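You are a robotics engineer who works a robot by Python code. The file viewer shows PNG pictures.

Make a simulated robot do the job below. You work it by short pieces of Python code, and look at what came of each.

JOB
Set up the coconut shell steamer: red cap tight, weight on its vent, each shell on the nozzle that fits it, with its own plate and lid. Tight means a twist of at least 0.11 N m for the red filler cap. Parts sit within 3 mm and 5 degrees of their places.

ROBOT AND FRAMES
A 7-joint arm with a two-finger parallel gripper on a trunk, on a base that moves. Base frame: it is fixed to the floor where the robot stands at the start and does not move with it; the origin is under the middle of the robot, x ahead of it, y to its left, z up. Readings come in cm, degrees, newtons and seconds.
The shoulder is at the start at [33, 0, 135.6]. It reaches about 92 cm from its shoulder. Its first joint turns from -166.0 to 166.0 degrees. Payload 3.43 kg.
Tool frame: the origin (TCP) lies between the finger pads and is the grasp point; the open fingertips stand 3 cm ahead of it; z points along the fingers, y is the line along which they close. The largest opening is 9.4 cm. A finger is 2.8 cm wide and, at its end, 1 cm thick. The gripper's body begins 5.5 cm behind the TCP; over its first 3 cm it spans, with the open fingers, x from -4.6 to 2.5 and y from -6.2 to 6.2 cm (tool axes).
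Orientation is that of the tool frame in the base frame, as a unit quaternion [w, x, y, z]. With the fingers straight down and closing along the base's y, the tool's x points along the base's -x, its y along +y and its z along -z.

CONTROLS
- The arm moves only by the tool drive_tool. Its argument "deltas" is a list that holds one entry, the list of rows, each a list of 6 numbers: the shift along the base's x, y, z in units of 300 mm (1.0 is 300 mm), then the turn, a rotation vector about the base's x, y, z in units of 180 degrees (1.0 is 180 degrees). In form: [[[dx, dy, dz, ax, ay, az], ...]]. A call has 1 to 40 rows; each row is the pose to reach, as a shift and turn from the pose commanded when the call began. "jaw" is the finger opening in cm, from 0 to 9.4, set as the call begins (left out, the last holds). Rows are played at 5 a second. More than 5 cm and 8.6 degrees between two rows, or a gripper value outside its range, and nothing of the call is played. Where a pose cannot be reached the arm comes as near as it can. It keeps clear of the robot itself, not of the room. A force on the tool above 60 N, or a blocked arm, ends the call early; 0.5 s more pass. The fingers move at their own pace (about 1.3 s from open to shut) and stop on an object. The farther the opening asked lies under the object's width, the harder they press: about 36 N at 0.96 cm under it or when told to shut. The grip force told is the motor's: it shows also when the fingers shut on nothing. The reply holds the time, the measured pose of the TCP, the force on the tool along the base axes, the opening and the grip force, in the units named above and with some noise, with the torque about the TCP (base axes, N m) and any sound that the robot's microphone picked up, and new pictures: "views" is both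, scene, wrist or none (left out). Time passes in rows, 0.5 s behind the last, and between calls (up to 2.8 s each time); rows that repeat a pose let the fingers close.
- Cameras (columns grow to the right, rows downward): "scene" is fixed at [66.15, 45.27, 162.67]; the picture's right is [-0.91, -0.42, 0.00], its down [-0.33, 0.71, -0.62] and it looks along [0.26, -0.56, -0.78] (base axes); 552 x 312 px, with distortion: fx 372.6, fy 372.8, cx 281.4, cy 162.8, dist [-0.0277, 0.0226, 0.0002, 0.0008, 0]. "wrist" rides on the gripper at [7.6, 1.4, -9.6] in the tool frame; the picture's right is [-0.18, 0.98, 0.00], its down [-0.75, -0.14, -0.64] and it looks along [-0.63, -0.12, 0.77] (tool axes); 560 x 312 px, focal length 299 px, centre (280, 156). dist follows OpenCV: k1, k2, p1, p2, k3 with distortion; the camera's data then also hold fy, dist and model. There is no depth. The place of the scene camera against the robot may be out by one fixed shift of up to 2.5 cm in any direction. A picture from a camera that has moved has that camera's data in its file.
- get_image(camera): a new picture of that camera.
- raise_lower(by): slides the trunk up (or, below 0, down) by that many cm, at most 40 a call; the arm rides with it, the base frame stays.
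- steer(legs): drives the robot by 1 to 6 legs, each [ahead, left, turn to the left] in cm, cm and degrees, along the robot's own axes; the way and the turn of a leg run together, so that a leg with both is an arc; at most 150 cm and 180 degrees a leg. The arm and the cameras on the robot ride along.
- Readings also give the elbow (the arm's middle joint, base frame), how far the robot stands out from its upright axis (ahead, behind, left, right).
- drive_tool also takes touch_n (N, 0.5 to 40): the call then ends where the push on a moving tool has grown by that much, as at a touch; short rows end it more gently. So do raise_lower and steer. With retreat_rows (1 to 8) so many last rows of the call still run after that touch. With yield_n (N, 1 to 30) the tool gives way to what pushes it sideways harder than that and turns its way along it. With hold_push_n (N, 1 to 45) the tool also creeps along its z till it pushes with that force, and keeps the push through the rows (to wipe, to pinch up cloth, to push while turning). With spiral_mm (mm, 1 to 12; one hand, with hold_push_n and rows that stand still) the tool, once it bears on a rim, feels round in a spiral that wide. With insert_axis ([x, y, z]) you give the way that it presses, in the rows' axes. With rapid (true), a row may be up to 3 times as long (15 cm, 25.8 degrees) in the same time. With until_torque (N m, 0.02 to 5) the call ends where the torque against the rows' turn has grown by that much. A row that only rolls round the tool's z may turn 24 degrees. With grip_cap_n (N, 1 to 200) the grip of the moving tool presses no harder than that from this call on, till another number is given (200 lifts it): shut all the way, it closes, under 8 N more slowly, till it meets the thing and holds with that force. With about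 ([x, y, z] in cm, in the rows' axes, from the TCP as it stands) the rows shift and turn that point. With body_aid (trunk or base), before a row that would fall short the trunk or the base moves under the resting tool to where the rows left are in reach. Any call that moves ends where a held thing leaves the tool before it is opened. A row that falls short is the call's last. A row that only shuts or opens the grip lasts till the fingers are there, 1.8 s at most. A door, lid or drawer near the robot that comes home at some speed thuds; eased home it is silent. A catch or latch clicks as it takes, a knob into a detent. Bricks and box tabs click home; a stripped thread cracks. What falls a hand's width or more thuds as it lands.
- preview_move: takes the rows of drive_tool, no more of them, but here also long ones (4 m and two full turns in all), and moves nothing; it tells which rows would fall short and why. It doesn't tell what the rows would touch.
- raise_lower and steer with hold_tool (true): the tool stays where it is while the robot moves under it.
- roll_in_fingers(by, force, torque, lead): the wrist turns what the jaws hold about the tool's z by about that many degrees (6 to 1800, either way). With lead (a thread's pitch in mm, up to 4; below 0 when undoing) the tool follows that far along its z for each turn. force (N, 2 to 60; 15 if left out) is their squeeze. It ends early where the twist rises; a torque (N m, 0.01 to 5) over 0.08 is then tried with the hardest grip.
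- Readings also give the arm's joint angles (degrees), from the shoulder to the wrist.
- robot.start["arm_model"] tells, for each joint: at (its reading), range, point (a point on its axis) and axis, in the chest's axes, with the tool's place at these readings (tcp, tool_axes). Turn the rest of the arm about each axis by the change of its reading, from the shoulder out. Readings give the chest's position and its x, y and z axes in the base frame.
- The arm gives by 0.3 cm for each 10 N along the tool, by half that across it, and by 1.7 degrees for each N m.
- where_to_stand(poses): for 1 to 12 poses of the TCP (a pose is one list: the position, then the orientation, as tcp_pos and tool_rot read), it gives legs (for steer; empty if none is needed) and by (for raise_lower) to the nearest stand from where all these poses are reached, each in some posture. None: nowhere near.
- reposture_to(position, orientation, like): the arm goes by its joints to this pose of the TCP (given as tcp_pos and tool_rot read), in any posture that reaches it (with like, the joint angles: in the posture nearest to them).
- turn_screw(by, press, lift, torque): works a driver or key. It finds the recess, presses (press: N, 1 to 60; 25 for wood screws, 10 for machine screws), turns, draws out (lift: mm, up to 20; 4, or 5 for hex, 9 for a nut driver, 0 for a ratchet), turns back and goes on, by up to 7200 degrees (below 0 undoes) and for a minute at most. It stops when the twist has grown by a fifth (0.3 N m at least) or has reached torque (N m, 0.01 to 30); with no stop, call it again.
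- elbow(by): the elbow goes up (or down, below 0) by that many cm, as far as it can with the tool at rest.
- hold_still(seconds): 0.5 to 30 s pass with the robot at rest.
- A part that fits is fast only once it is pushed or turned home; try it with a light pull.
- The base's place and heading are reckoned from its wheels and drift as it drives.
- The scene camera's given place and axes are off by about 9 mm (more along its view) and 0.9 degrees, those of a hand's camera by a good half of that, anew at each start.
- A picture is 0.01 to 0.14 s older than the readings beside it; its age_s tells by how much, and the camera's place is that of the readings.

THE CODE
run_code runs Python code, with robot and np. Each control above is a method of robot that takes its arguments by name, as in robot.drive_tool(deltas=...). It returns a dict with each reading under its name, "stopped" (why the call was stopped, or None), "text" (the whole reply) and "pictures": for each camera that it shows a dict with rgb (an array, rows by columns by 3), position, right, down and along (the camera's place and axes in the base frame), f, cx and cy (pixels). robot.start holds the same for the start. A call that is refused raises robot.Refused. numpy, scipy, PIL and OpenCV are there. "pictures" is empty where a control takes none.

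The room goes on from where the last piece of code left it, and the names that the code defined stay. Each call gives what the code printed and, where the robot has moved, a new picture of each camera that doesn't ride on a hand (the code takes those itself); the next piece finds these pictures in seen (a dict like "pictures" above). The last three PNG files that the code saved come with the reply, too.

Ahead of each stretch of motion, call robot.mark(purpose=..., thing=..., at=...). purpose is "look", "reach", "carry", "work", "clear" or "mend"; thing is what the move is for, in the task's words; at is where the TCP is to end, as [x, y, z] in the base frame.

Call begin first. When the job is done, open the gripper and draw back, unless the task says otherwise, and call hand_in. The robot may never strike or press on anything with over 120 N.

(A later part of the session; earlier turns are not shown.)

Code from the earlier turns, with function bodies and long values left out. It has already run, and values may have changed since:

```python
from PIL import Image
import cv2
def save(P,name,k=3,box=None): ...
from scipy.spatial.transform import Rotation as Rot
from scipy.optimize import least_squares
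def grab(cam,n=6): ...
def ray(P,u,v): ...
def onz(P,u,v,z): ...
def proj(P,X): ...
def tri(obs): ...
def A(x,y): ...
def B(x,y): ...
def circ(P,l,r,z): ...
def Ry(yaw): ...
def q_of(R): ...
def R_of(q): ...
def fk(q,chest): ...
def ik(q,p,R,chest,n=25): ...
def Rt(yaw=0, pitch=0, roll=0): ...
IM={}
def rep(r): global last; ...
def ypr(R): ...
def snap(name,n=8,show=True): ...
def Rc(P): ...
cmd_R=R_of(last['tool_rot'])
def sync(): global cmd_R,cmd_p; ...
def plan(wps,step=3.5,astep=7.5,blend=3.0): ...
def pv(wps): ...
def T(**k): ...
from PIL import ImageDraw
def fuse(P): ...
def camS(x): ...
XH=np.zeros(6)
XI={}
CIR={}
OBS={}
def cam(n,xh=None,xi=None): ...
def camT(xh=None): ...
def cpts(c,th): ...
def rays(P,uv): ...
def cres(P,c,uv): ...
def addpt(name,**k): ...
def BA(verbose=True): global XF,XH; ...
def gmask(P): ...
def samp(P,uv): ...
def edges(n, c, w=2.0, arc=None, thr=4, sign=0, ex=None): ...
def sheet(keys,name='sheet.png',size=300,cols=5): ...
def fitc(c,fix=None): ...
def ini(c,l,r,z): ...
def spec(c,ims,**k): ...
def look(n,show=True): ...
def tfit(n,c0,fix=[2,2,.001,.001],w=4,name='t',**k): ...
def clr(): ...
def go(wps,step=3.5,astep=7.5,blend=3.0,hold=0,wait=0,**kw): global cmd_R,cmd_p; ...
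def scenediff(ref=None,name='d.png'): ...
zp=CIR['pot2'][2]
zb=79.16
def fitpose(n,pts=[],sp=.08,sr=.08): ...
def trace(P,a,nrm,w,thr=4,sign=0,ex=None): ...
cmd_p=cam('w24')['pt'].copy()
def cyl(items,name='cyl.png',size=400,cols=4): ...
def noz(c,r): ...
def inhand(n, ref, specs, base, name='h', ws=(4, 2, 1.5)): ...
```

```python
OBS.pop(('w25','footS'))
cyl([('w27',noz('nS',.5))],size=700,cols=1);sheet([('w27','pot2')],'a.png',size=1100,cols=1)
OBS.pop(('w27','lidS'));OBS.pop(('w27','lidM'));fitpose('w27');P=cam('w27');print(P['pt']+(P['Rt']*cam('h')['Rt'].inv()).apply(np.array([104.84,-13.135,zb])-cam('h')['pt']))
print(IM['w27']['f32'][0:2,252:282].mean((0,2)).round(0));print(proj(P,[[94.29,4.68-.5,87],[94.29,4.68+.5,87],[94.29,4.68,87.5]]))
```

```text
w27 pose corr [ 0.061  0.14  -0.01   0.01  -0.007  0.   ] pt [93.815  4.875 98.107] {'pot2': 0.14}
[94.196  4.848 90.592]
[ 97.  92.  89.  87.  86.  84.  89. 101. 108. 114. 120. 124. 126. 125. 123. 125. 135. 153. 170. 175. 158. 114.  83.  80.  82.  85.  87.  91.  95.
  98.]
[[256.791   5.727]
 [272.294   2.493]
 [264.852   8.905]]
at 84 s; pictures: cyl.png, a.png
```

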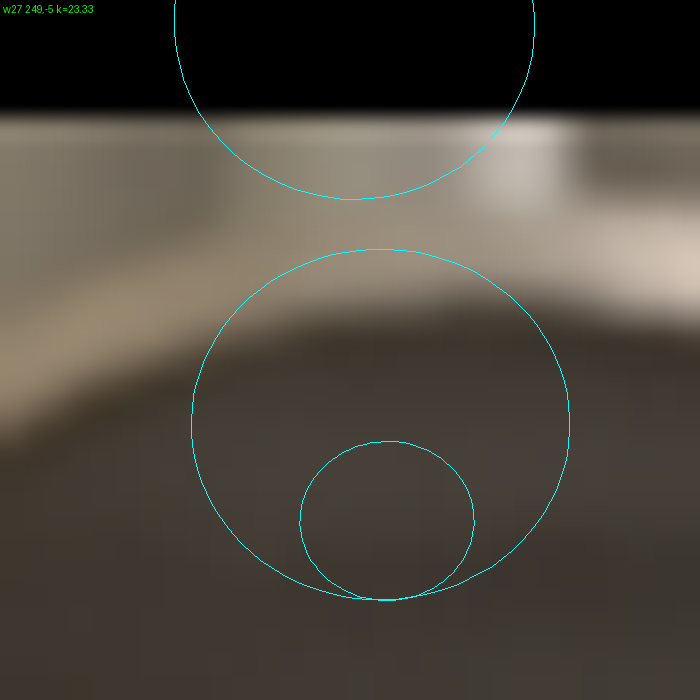

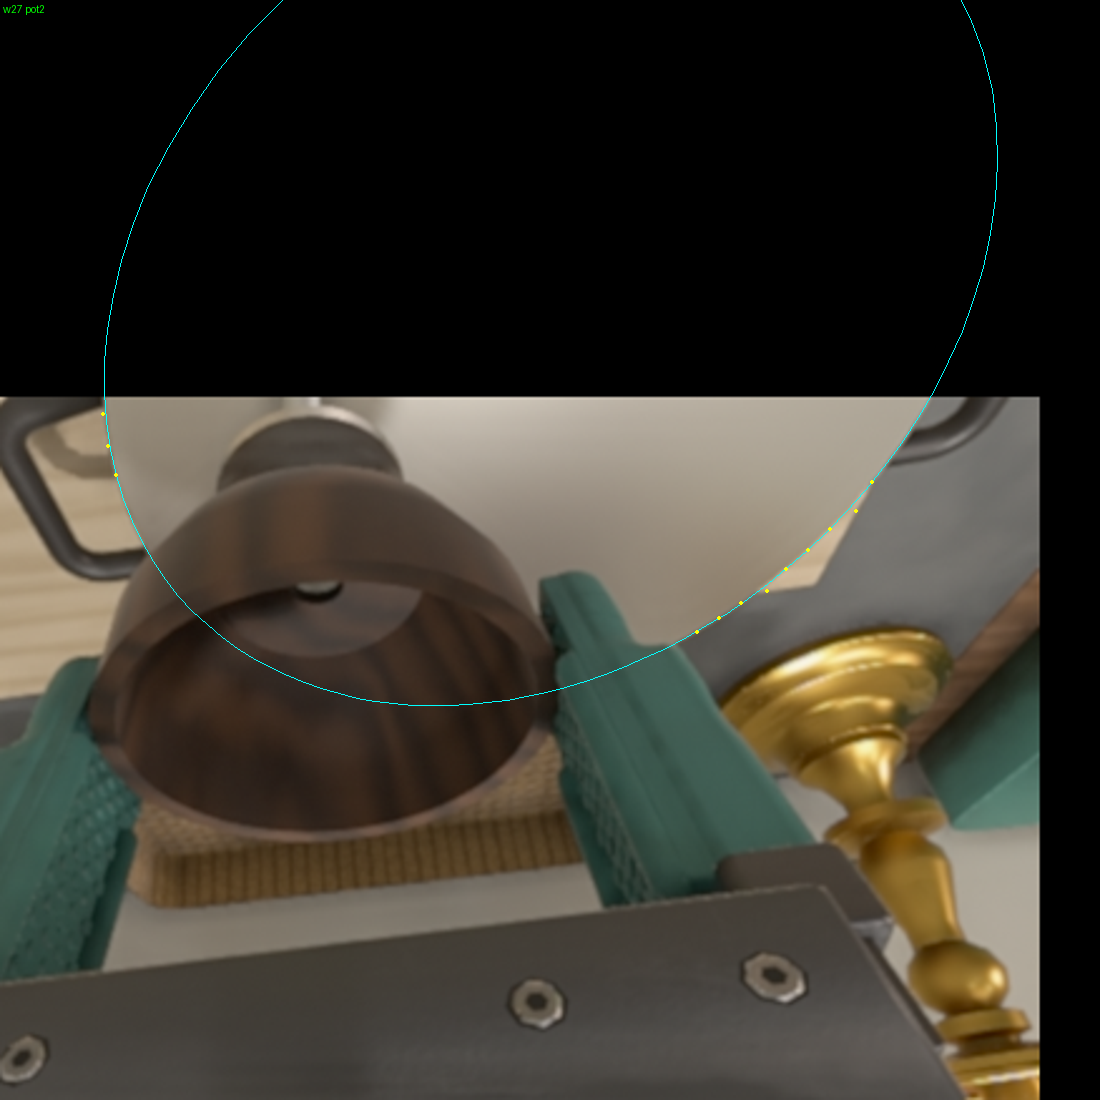

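```python
p0=cmd_p+[.10,-.06,0]
go([(p0+[0,0,-1.6],None),(p0+[0,0,-4.8],None)],step=.3,blend=.3,touch_n=7,hold=2);P=look('w28')
edges('w28','pot2',w=3,ex=lambda x,y:((x>540)&(x<1180)));fitpose('w28')
b,ax=inhand('w28','w25',{'inS':dict(thr=1.5,sign=1),'floorS':dict(thr=1,sign=-1,arc=(0,70))},[104.84,-13.135,zb])
```

```text
t 88.6 tcp [93.93, 4.61, 93.6] ypr [-0.  19.7  0. ] F [-0.4, 0.3, 1.5] M [-0.01, -0.01, 0.04] gap 8.09 24.7 stop stopped in row 19: the force on the tool changed by as much as was asked; the commanded pose now lies on the row's line, as far along as the tool got
  q [-96.1, 52.3, 98.2, 110.2, -46.9, -76.9, -15.0] elb [56.07, 16.24, 112.59] chest [55.37, -12.84, 135.52]
  >> joints allow a turn about the tool's z of: [120.0, -200.0]
  >> stopped in row 19: the force on the tool changed by as much as was asked; the commanded pose now lies on the row's line, as far along as the tool got
  (synced)
w28 fused [93.992  4.69  93.637] [-0.05 19.7   0.01] cmd [93.93  4.61 93.6 ]
w28 pose corr [ 0.013  0.043  0.058  0.023 -0.006  0.001] pt [94.004  4.733 93.695] {'pot2': 0.08}
{'inS': 0.11, 'floorS': 0.08}
base at [94.384  4.697 86.179] offset [ 0.38  -0.036 -7.517] tilt deg [0.144 0.053]
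at 89 s; pictures: scene, w28.png, h.png
```

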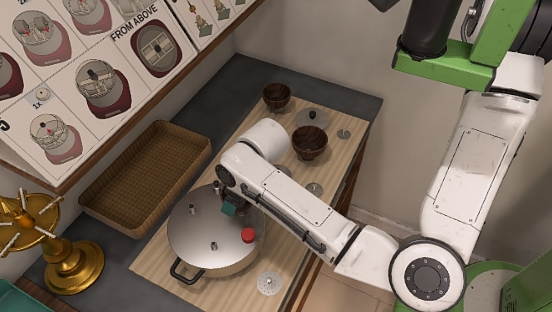

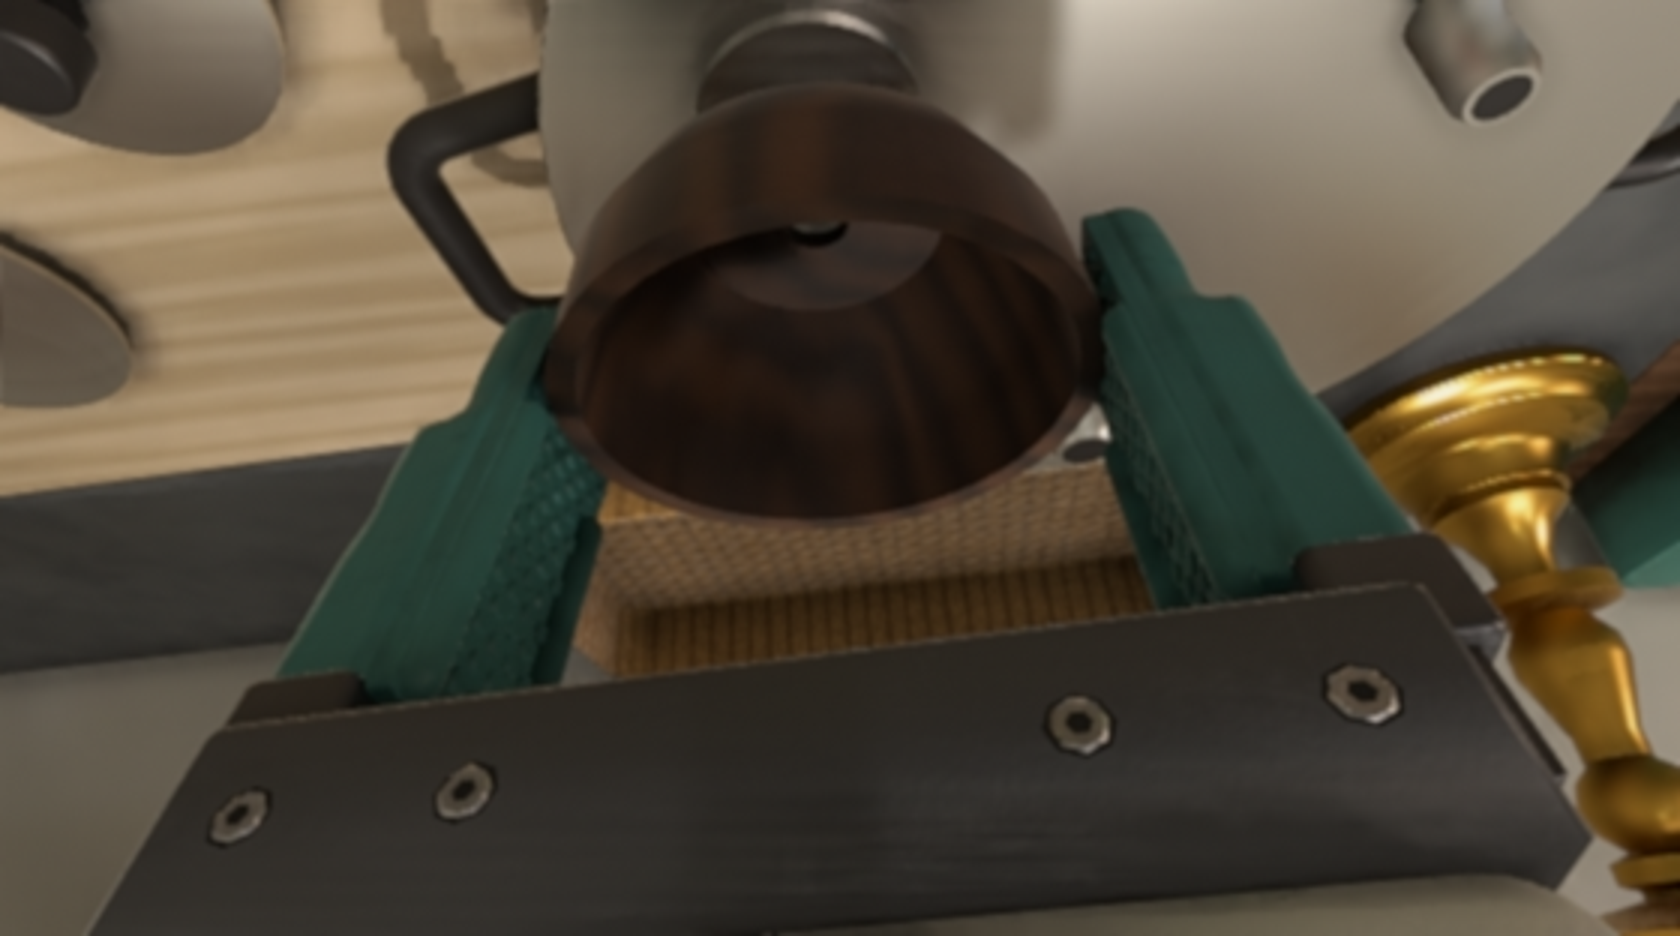

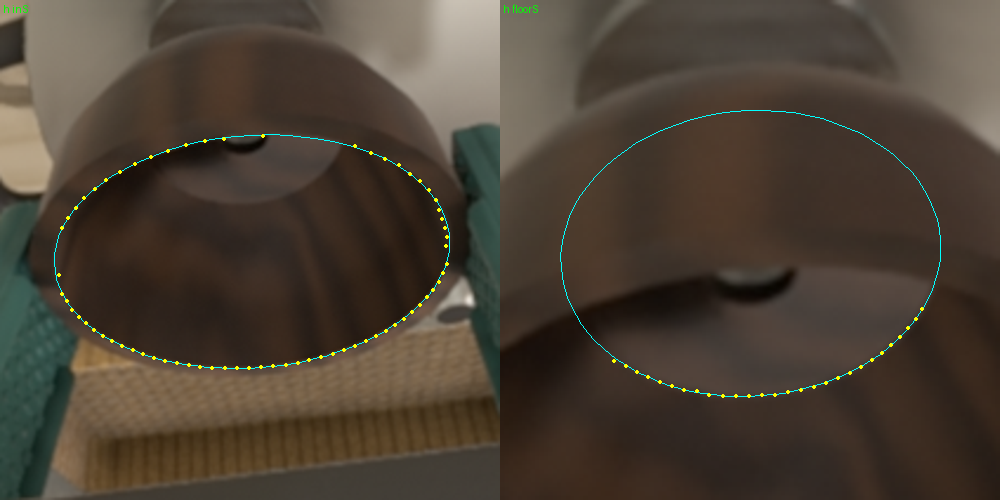

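```python
seatS=b.copy()
def profile(n,c,R,D,ex=None,w=7):
    P=cam(n);C=CIR[c];ds=np.linspace(0,D,30);rr=R*np.sqrt(1-(ds/(1.28*D))**2)
    pts=np.vstack([proj(P,cpts([C[0],C[1],C[2]-d,r],np.linspace(0,6.28,200))) for d,r in zip(ds,rr)]);h=cv2.convexHull(pts.astype(np.float32))[:,0].astype(float)
    h=np.vstack([h,h[:1]]);s=np.r_[0,np.cumsum(np.linalg.norm(np.diff(h,axis=0),axis=1))];t=np.arange(0,s[-1],2.);a=np.stack([np.interp(t,s,h[:,k]) for k in(0,1)],1)
    tg=np.gradient(a,axis=0);tg/=np.linalg.norm(tg,axis=1)[:,None];nr=np.stack([tg[:,1],-tg[:,0]],1);nr*=np.sign(((a-a.mean(0))*nr).sum(1))[:,None]
    e=trace(P,a,nr,w,thr=10,sign=1,ex=ex);d=rays(P,e);out=[]
    for dd in np.arange(0,3.6,.5):
        X=P['position']+d*((C[2]-dd-P['position'][2])/d[:,2])[:,None];out.append(np.sort(np.linalg.norm(X[:,:2]-C[:2],axis=1))[1])
    print(n,c,np.array(out),np.degrees(np.arctan((out[0]-np.array(out[1:]))/np.arange(.5,3.6,.5))).round(1))
profile('w25','inS',4.1,3.8);profile('w22','inS',4.1,3.8,w=4);profile('w4','shL',5.1,4.8,w=4);profile('w15','shL',5.1,4.8,w=4);profile('w1','shL',5.1,4.8,w=4);profile('w3','shL',5.1,4.8,w=3)
CIR['inL']=CIR['shL']-[0,0,.03,.38];CIR['floorL']=np.r_[CIR['shL'][:2],81.93,2.97]
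for w in(2,1.3):
    for n in('w1','w2','w3'): edges(n,'inL',w=w*.6,thr=1.5,sign=1)
    edges('w2','floorL',w=w,thr=1,sign=-1)
    print(fitc('inL'),fitc('floorL',[2,2,.001,2]))
```

```text
w25 inS [3.686 4.049 4.001 3.941 3.796 3.547 3.296 3.071] [-35.9 -17.4  -9.6  -3.1   3.2   7.4  10. ]
w22 inS [3.652 4.187 4.406 4.005 3.712 3.483 3.246 3.025] [-46.9 -37.  -13.2  -1.7   3.9   7.7  10.2]
w4 shL [5.099 5.06  4.991 4.922 4.861 4.684 4.458 4.228] [ 4.5  6.2  6.7  6.8  9.4 12.1 14. ]
w15 shL [4.447 5.009 4.991 4.905 4.844 4.827 4.442 4.259] [-48.3 -28.5 -17.  -11.2  -8.6   0.1   3.1]
w1 shL [4.614 5.032 4.98  4.9   4.827 4.716 4.456 4.158] [-39.9 -20.1 -10.8  -6.1  -2.3   3.    7.4]
w3 shL [5.035 5.007 4.958 4.881 4.816 4.625 4.358 4.06 ] [ 3.2  4.4  5.9  6.2  9.3 12.7 15.6]
[ 87.172 -22.808  86.764   4.655] [ 87.265 -22.777  81.93    3.03 ]
[ 87.172 -22.807  86.764   4.654] [ 87.264 -22.778  81.93    3.031]
at 89 s; pictures: none, as the robot has not moved
```

```python
cmd_p=cam('w28')['pt'].copy()-[0,0,.04]
robot.mark(purpose='reach',thing='large shell',at=[82.25,-22.8,88.15])
W=[((93.6,4.73,99.0),None),((83.5,-18,97.5),Rt(-72,3,5)),((82.25,-22.8,93.5),Rt(-90,0,6))]
pv(W)
go(W,jaw=9.4,wait=3,blend=2,hold=1);P=look('w29')
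```

```text
every row is in reach
t 93.1 tcp [82.26, -22.87, 93.47] ypr [-90.3   0.1   6.1] F [0.4, 0.4, 0.0] M [-0.02, 0.0, 0.04] gap 9.41 0.0 stop None
  q [-53.4, 59.5, 112.2, 126.5, -47.2, -90.9, 12.1] elb [76.52, 10.11, 115.48] chest [55.37, -12.84, 135.49]
  >> joints allow a turn about the tool's z of: [210.0, -220.0]
w29 fused [ 82.271 -22.827  93.436] [-90.28   0.1    5.96] cmd [ 82.25 -22.8   93.5 ]
at 93 s; pictures: scene, w29.png
```

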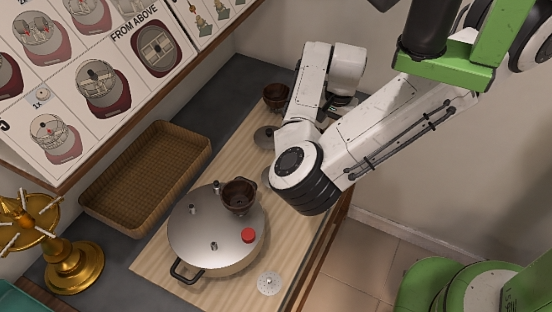

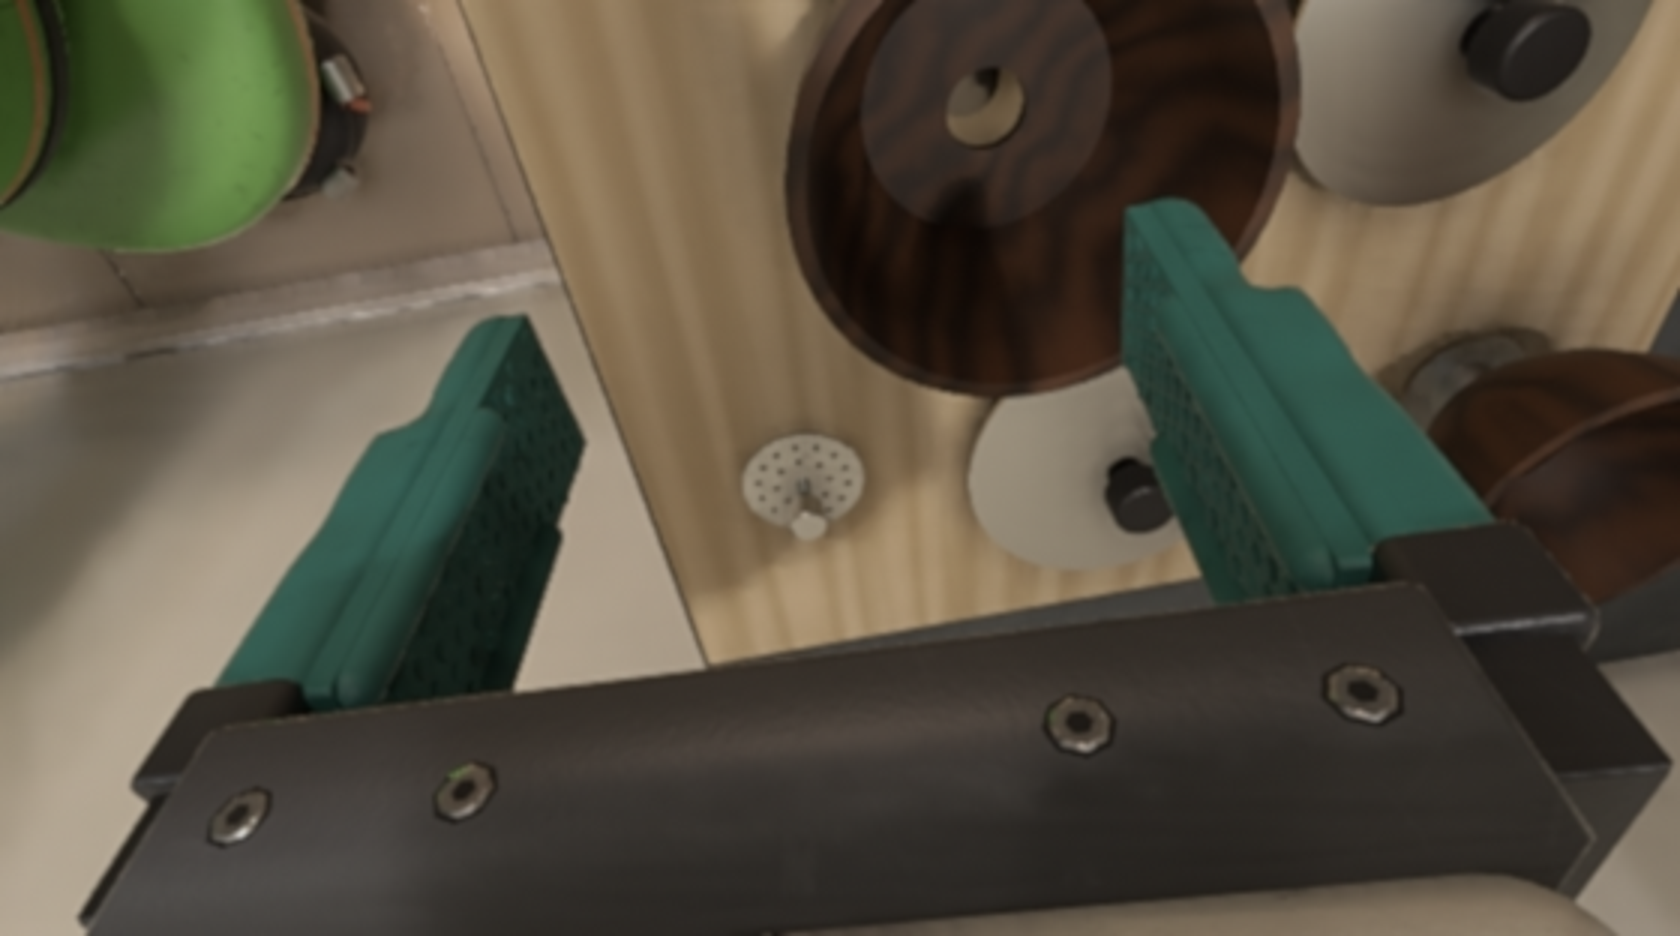

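```python
n='w29'
edges(n,'shL',w=3,arc=(0,95),sign=1,thr=10);edges(n,'lidL',w=2.5,arc=(0,100));edges(n,'plS',w=2.5,arc=(40,180));edges(n,'lidM',w=2.5,arc=(0,70),ex=lambda x,y:x<1330);fitpose(n)
edges(n,'inL',w=1.5,thr=1.5,sign=1);edges(n,'floorL',w=2.5,thr=1,sign=-1);print(fitc('inL'),fitc('floorL'),fitc('shL'))
CIR['holeL']=np.r_[CIR['floorL'][:3],.96];edges(n,'holeL',w=1.5);print(fitc('holeL',[.01,.01,.01,1]))
cmd_p=cam(n)['pt'].copy()
cx,cy=CIR['shL'][:2]
go([((cx-4.92,cy,88.15),Rt(-89.8,-.1,6))],step=1.5,jaw=2.6,hold=2);P=look('w30')
n='w30';edges(n,'shL',w=3,arc=(0,95),sign=1,thr=10);edges(n,'inL',w=2,thr=1.5,sign=1);edges(n,'floorL',w=2.5,thr=1,sign=-1,arc=(0,120));fitpose(n)
sheet([(n,'shL'),(n,'inL'),(n,'floorL')],size=500,cols=3)
```

```text
w29 pose corr [-0.024 -0.12  -0.056  0.088  0.027  0.113] pt [ 82.246 -22.946  93.381] {'shL': 0.15, 'lidL': 0.13, 'plS': 0.22, 'lidM': 0.11}
[ 87.174 -22.812  86.766   4.653] [ 87.173 -22.779  82.139   2.995] [ 87.169 -22.786  86.775   5.06 ]
[ 87.138 -22.769  82.134   0.91 ]
t 95.0 tcp [82.27, -22.73, 88.3] ypr [-89.9   0.    5.8] F [0.5, 0.1, -0.5] M [0.03, 0.02, -0.01] gap 4.15 0.0 stop None
  q [-54.6, 57.0, 118.0, 120.5, -42.2, -84.9, 13.7] elb [75.57, 9.99, 113.93] chest [55.38, -12.85, 135.49]
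  >> mean force: [0.22, 0.34, -0.16]
  >> joints allow a turn about the tool's z of: [210.0, -240.0]
w30 fused [ 82.247 -22.744  88.169] [-89.88   0.06   5.78] cmd [ 82.249 -22.786  88.15 ]
w30 pose corr [-0.061 -0.001 -0.035  0.096 -0.074 -0.001] pt [ 82.186 -22.745  88.134] {'shL': 0.14, 'inL': 0.12, 'floorL': 0.17}
at 95 s; pictures: scene, w30.png, sheet.png
```

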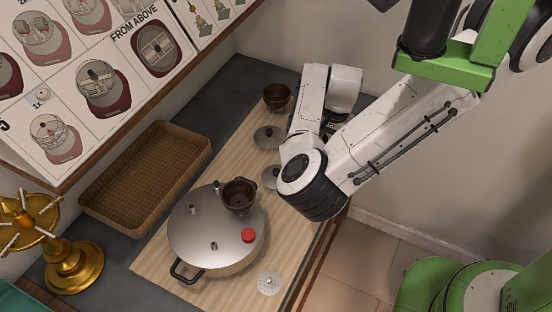

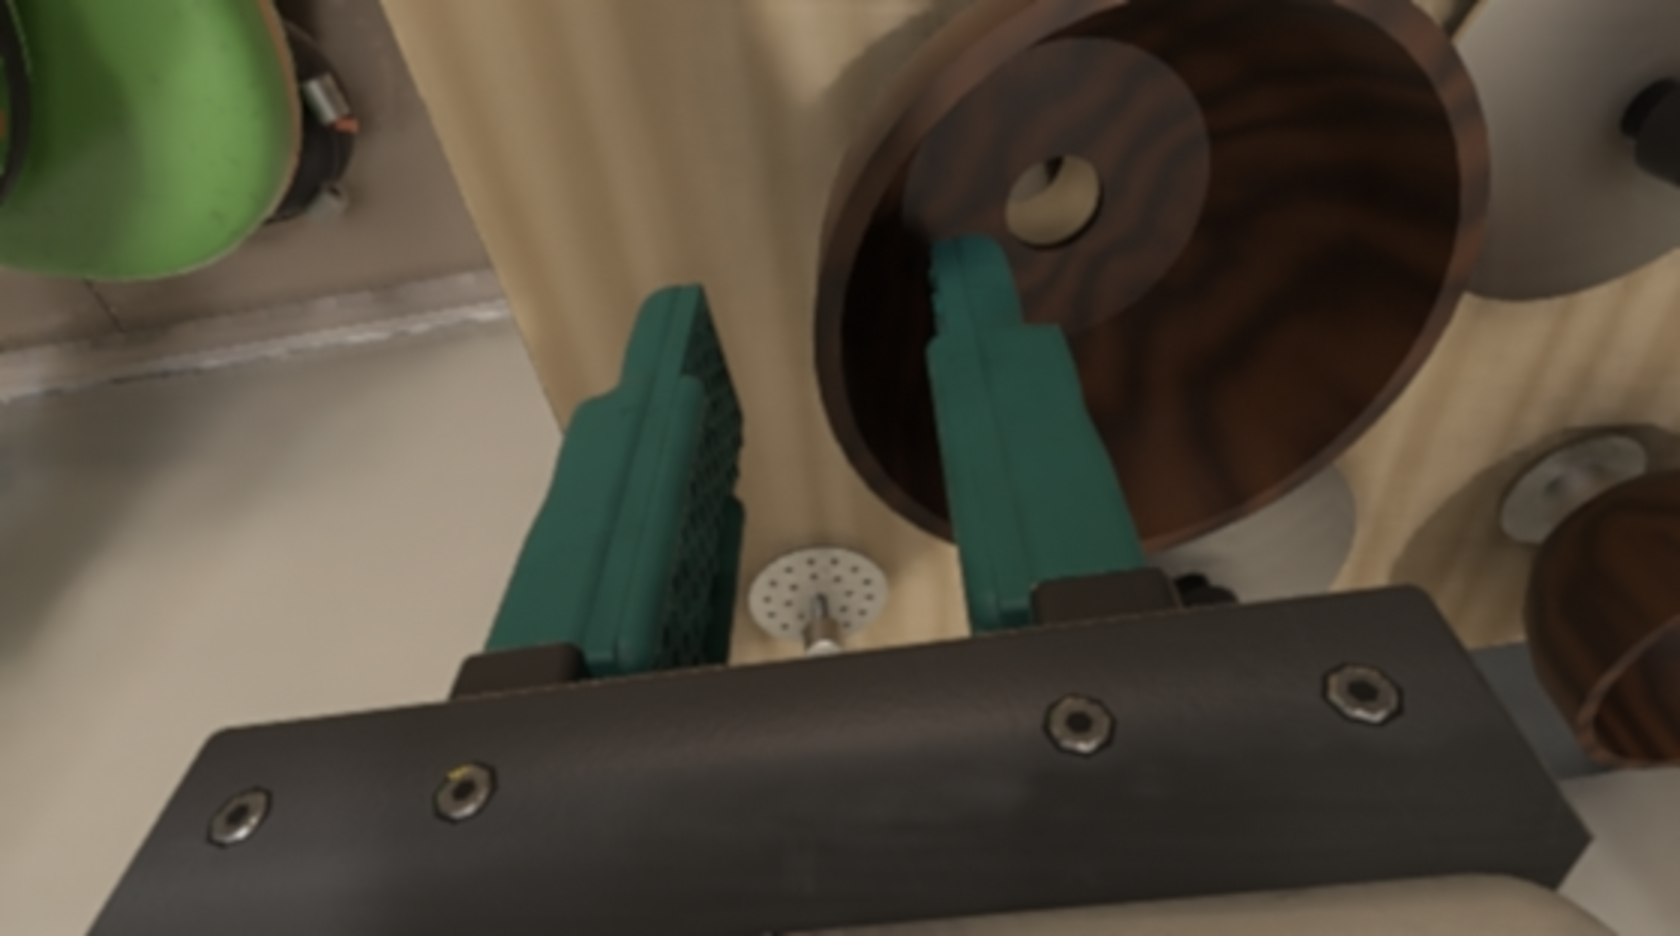

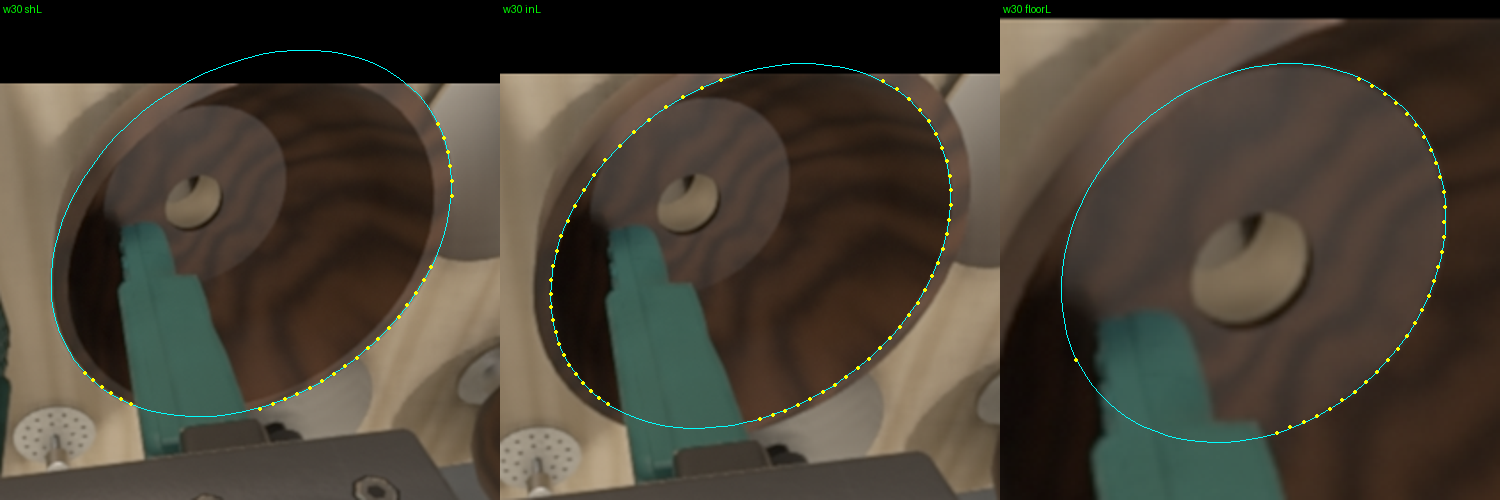

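```python
go([(cmd_p+[.04,-.03,0],None)],jaw=0,grip_cap_n=200,hold=5);P=look('w31')
spL={'inL':dict(thr=1.5,sign=1),'floorL':dict(thr=1,sign=-1,arc=(0,110))};baseL=[cx,cy,zb]
b,ax=inhand('w31','w30',spL,baseL)
```

```text
t 97.0 tcp [82.25, -22.82, 88.31] ypr [-89.8  -0.1   5.9] F [-0.4, -0.5, 0.9] M [0.0, -0.09, 0.02] gap 0.52 35.7 stop None
  q [-54.4, 57.1, 117.8, 120.6, -42.2, -85.1, 13.6] elb [75.57, 9.82, 113.93] chest [55.37, -12.85, 135.49]
  >> mean force: [-0.52, 0.22, 1.34]
  >> joints allow a turn about the tool's z of: [210.0, -240.0]
w31 fused [ 82.292 -22.765  88.321] [-89.77  -0.05   5.92] cmd [ 82.289 -22.816  88.15 ]
{'inL': 0.62, 'floorL': 0.29}
base at [ 86.858 -22.372  79.803] offset [ 4.567  0.393 -8.518] tilt deg [ 0.195 -1.568]
at 97 s; pictures: scene, w31.png, h.png
```

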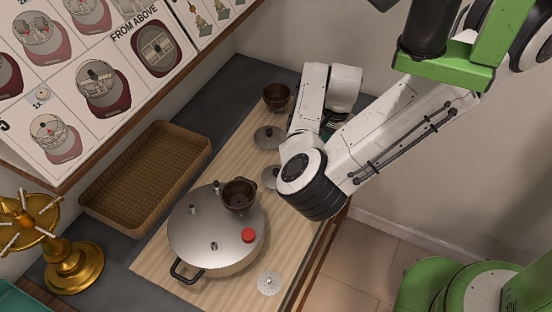

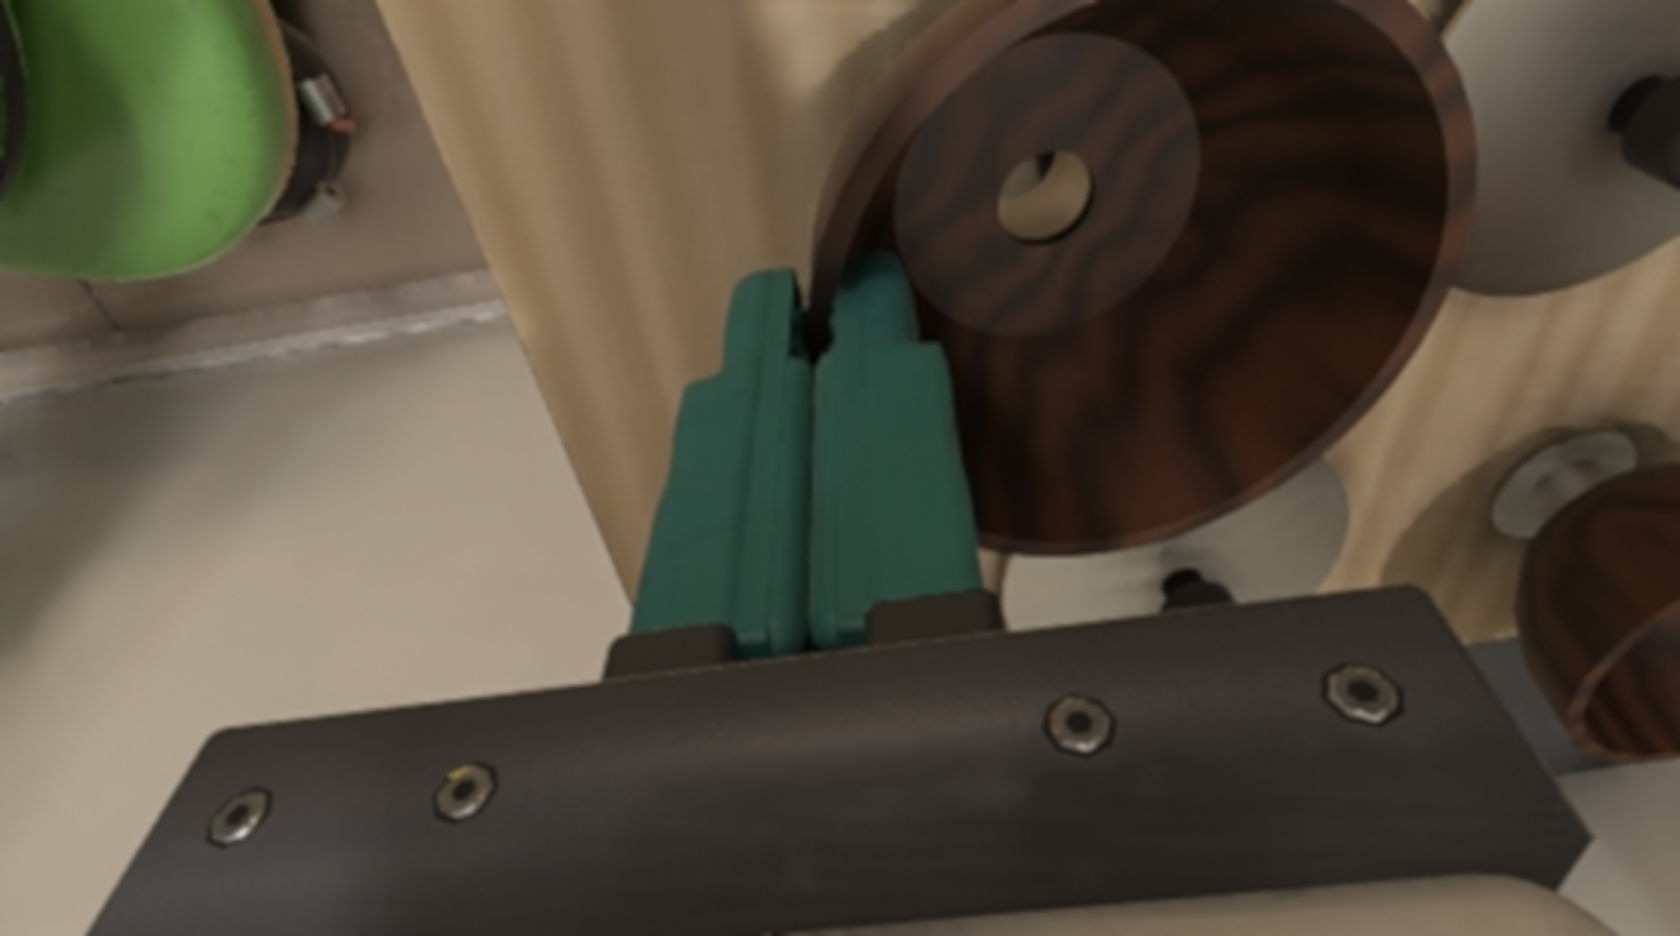

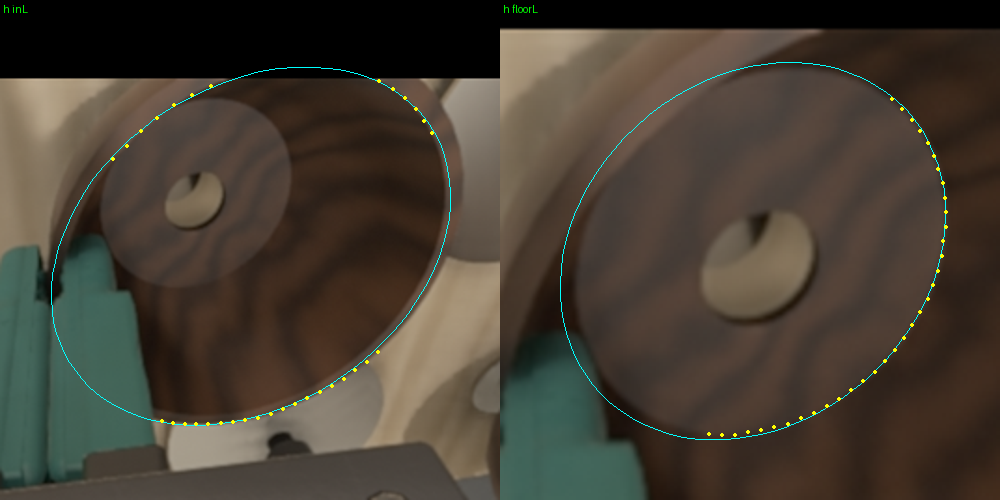

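```python
def inhand(n,ref,specs,base,first,name='h',x1=None):
    IM[name]=dict(IM[ref]);IM[name].update(rgb=IM[n]['rgb'],f32=IM[n]['f32'],gap=IM[n]['gap']);x0=XI.get(ref,np.zeros(6)).copy();XI[name]=x0.copy() if x1 is None else x1
    for w,cs,sg in [(6,first,[1,1,.02,.05,.05,.05]),(2,first,[1,1,.05,.1,.1,.05]),(1.3,specs,[1,1,1,5,5,.3]),(1.2,specs,[1,1,1,5,5,.3]),(1.,specs,[1,1,1,5,5,.3])]:
        for c in cs: edges(name,c,w=w,**specs[c])
        ks=[(name,c) for c in cs if (name,c) in OBS];xs_=XI[name].copy()
        def f(x):
            C=cam(name,XH,x);return np.concatenate([(x-xs_)/sg]+[cres(C,CIR[k[1]],OBS[k])/.25 for k in ks])
        XI[name]=least_squares(f,XI[name],loss='soft_l1').x
    H=cam(name);P=cam(n);Rw=P['Rt']*H['Rt'].inv()
    print({k[1]:round(float(np.median(abs(cres(H,CIR[k[1]],OBS[k])))),2) for k in ks})
    b=P['pt']+Rw.apply(np.array(base)-H['pt']);ax=Rw.apply([0,0,1]);print('base at',b,'offset',b-P['pt'],'tilt deg',np.degrees(ax[:2]))
    sheet(ks,'h.png',size=500,cols=min(3,len(ks)))
    for k in ks: OBS.pop(k)
    return b,ax
spL={'inL':dict(thr=1.5,sign=1),'floorL':dict(thr=1,sign=-1,arc=(0,130)),'shL':dict(thr=10,sign=1,arc=(0,95))}
b,ax=inhand('w31','w30',spL,baseL,['floorL','shL'])
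offL=b-cam('w31')['pt']
if abs(ax[:2]).max()<.06:
    robot.mark(purpose='carry',thing='large shell',at=[99.65,10.03,95.2])
    go([((84.5,-20.5,98.5),None),((97,-4,104.3),None),((104.5-offL[0],10.03-offL[1],103.3),None)],step=3,blend=5,hold=1);P=look('w32')
```

```text
{'inL': 0.1, 'floorL': 0.15, 'shL': 0.1}
base at [ 87.129 -22.739  79.2  ] offset [ 4.838  0.026 -9.121] tilt deg [0.649 0.125]
t 100.9 tcp [99.58, 10.11, 103.48] ypr [-89.8  -0.2   6. ] F [1.0, 0.2, 0.1] M [0.02, 0.03, 0.0] gap 0.51 35.2 stop None
  q [-77.8, 77.8, 95.3, 92.6, -75.7, -79.6, 73.7] elb [66.86, 21.9, 127.49] chest [55.46, -12.79, 135.65]
  >> joints allow a turn about the tool's z of: [80.0, -260.0]
w32 fused [ 99.661  10.123 103.48 ] [-89.82  -0.15   6.  ] cmd [ 99.662  10.004 103.3  ]
at 101 s; pictures: scene, h.png, w32.png
```

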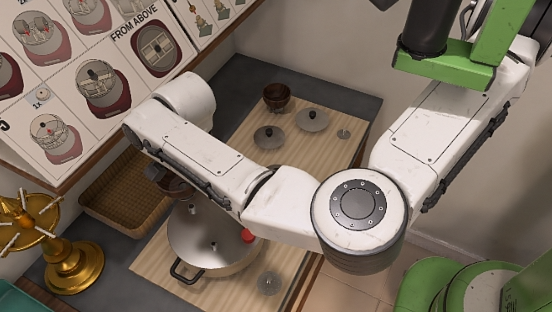

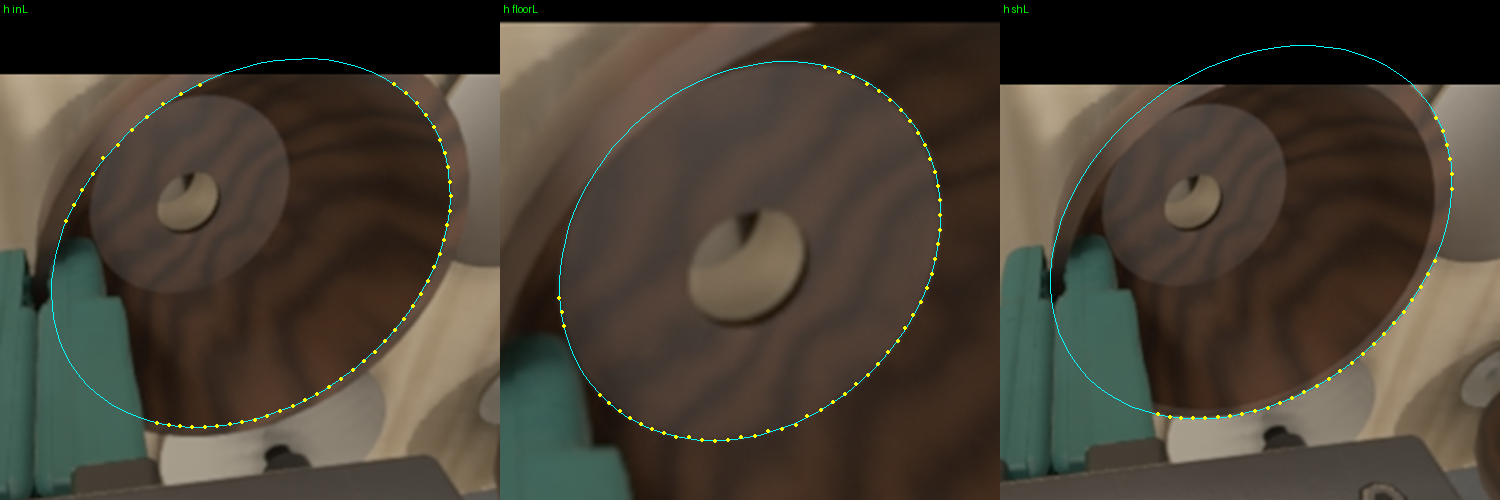

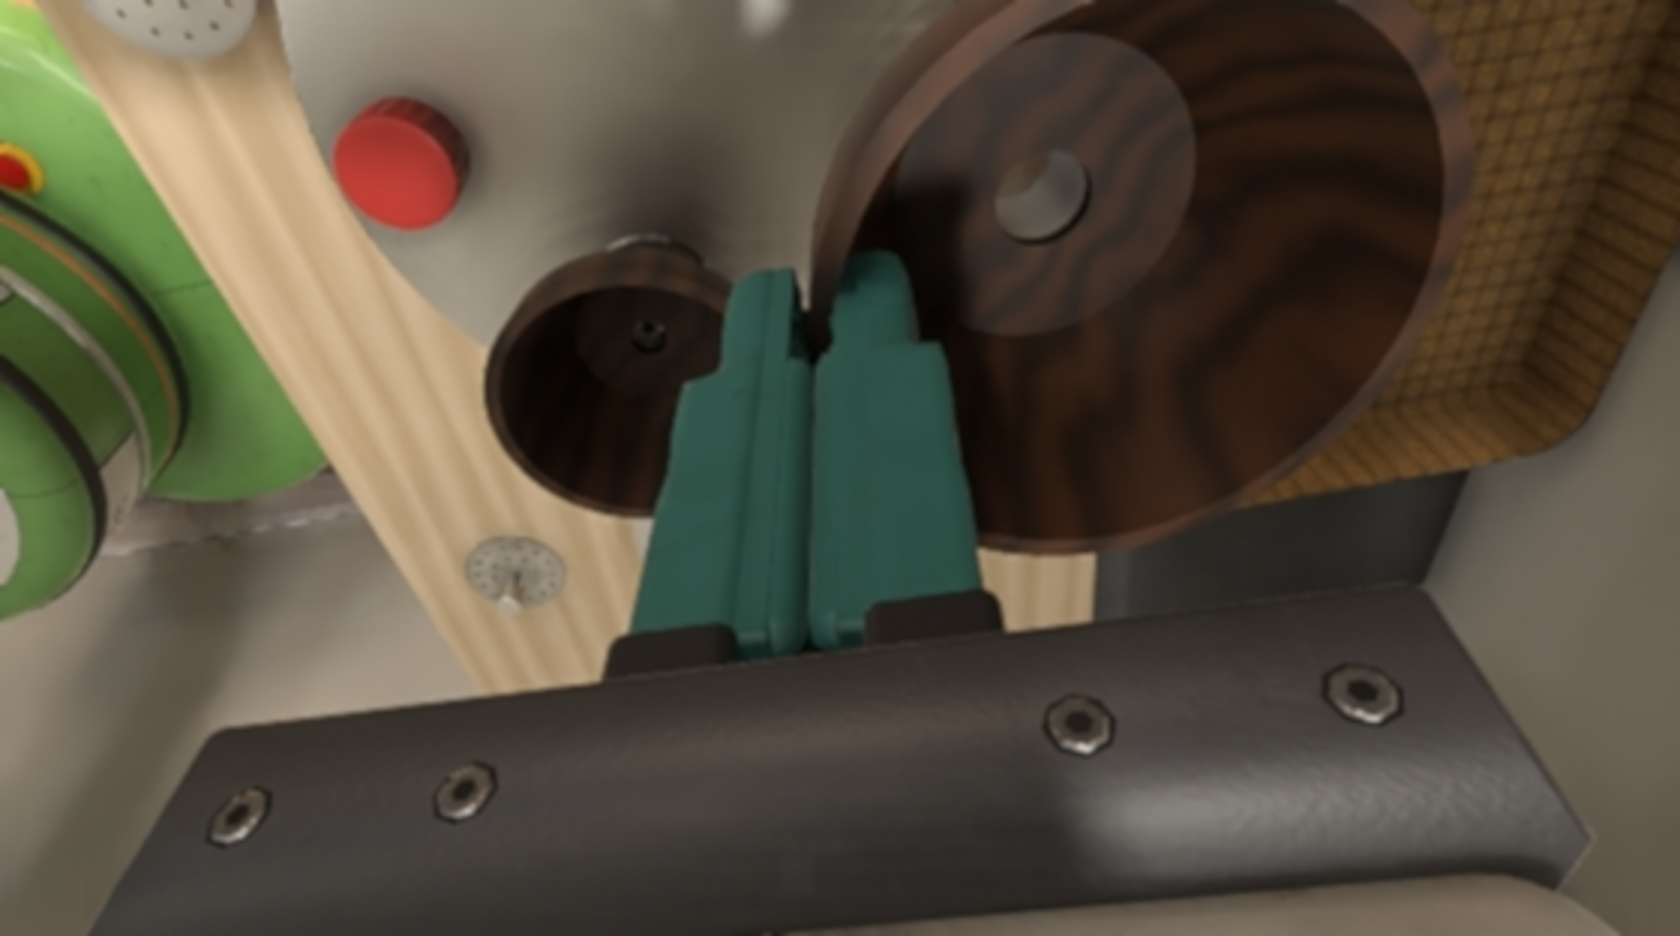

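```python
CIR['cap2']=np.array([89.05,10.69,87.9,1.583]);edges('w13','cap2',w=2,arc=(0,85));print(fitc('cap2',[.03,.03,.2,.001]));CIR['cap2'][2]-=.07;OBS.pop(('w13','cap2'))
CIR['shS2']=np.array([94.33,4.72,92.70,4.1]);CIR['inS2']=np.array([94.33,4.72,92.70,3.7])
def refL(n,exp):
    edges(n,'cap2',w=3,arc=(0,90));edges(n,'pot2',w=2.5,ex=exp,thr=2);edges(n,'shS2',w=3,arc=(0,90),sign=1,thr=10);edges(n,'plM',w=2,arc=(40,180));fitpose(n)
    sheet([(n,c) for c in('cap2','pot2','shS2','plM')],size=400,cols=4)
refL('w32',lambda x,y:x>480)
b,ax=inhand('w32','w30',spL,baseL,['floorL'],x1=XI['h'].copy())
```

```text
[89.061 10.682 87.949  1.583]
w32 pose corr [-0.007  0.151 -0.133 -0.435  0.008 -0.091] pt [ 99.654  10.274 103.347] {'cap2': 0.09, 'pot2': 0.11, 'shS2': 0.1, 'plM': 0.29}
{'inL': 0.1, 'floorL': 0.19, 'shL': 0.11}
base at [104.418  10.239  94.18 ] offset [ 4.764 -0.035 -9.167] tilt deg [1.314 0.418]
at 101 s; pictures: sheet.png, h.png
```

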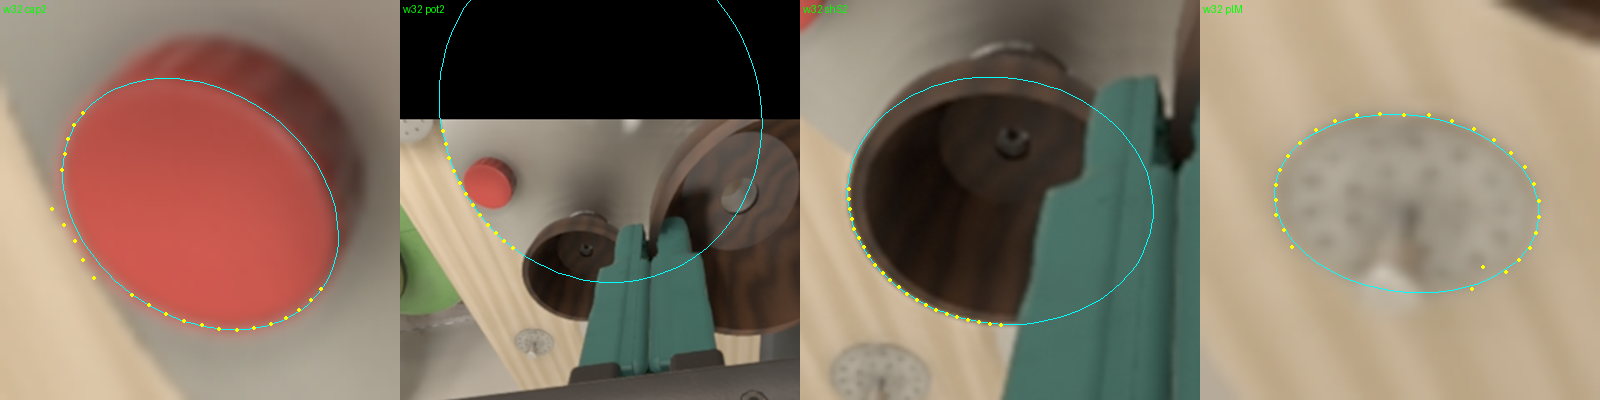

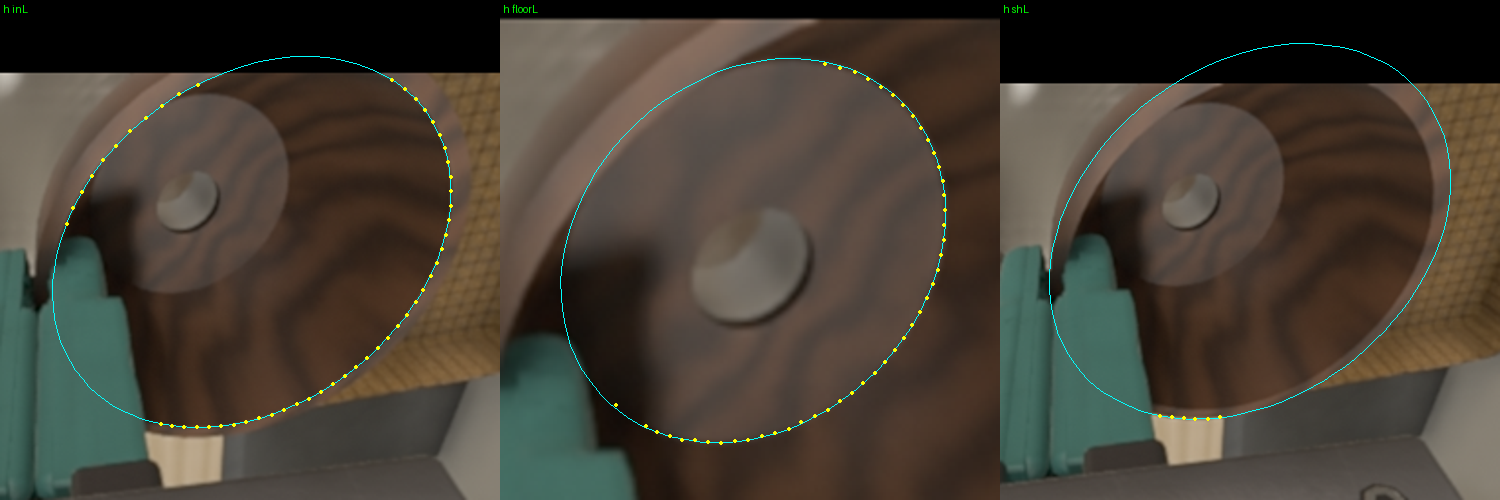

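```python
def aim(n,b,ax,target,k=1.0):
    # commanded pose that levels the held part and brings its base to target
    P=cam(n);rv=np.cross(ax,[0,0,1])*k;dR=Rot.from_rotvec(rv)
    return cmd_p+(np.array(target)-dR.apply(b-P['pt'])-P['pt']),dR*cmd_R
p,R=aim('w32',b,ax*[1,.5,1],[104.5,10.08,89.3]);print(p,ypr(R))
go([(p,R)],step=2,hold=1);P=look('w33')
refL('w33',lambda x,y:x>400)
b,ax=inhand('w33','w30',spL,baseL,['floorL'],x1=XI['h'].copy())
```

```text
[99.535  9.811 98.309] [-89.824  -0.306   7.315]
t 102.1 tcp [99.49, 9.94, 98.53] ypr [-89.9  -0.3   7.3] F [0.1, 0.6, -1.4] M [-0.02, 0.06, -0.02] gap 0.51 36.3 stop None
  q [-78.2, 73.2, 98.2, 90.9, -70.7, -75.5, 74.4] elb [66.14, 20.91, 124.5] chest [55.46, -12.78, 135.65]
  >> joints allow a turn about the tool's z of: [100.0, -280.0]
w33 fused [99.517  9.948 98.471] [-89.91  -0.32   7.28] cmd [99.535  9.811 98.309]
w33 pose corr [-0.012  0.108 -0.064 -0.291  0.112  0.031] pt [99.505 10.056 98.406] {'cap2': 0.18, 'pot2': 0.2, 'shS2': 0.14, 'plM': 0.28}
{'inL': 0.1, 'floorL': 0.19, 'shL': 0.1}
base at [104.463  10.066  89.329] offset [ 4.957  0.01  -9.077] tilt deg [0.123 0.147]
at 102 s; pictures: scene, w33.png, sheet.png, h.png
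```

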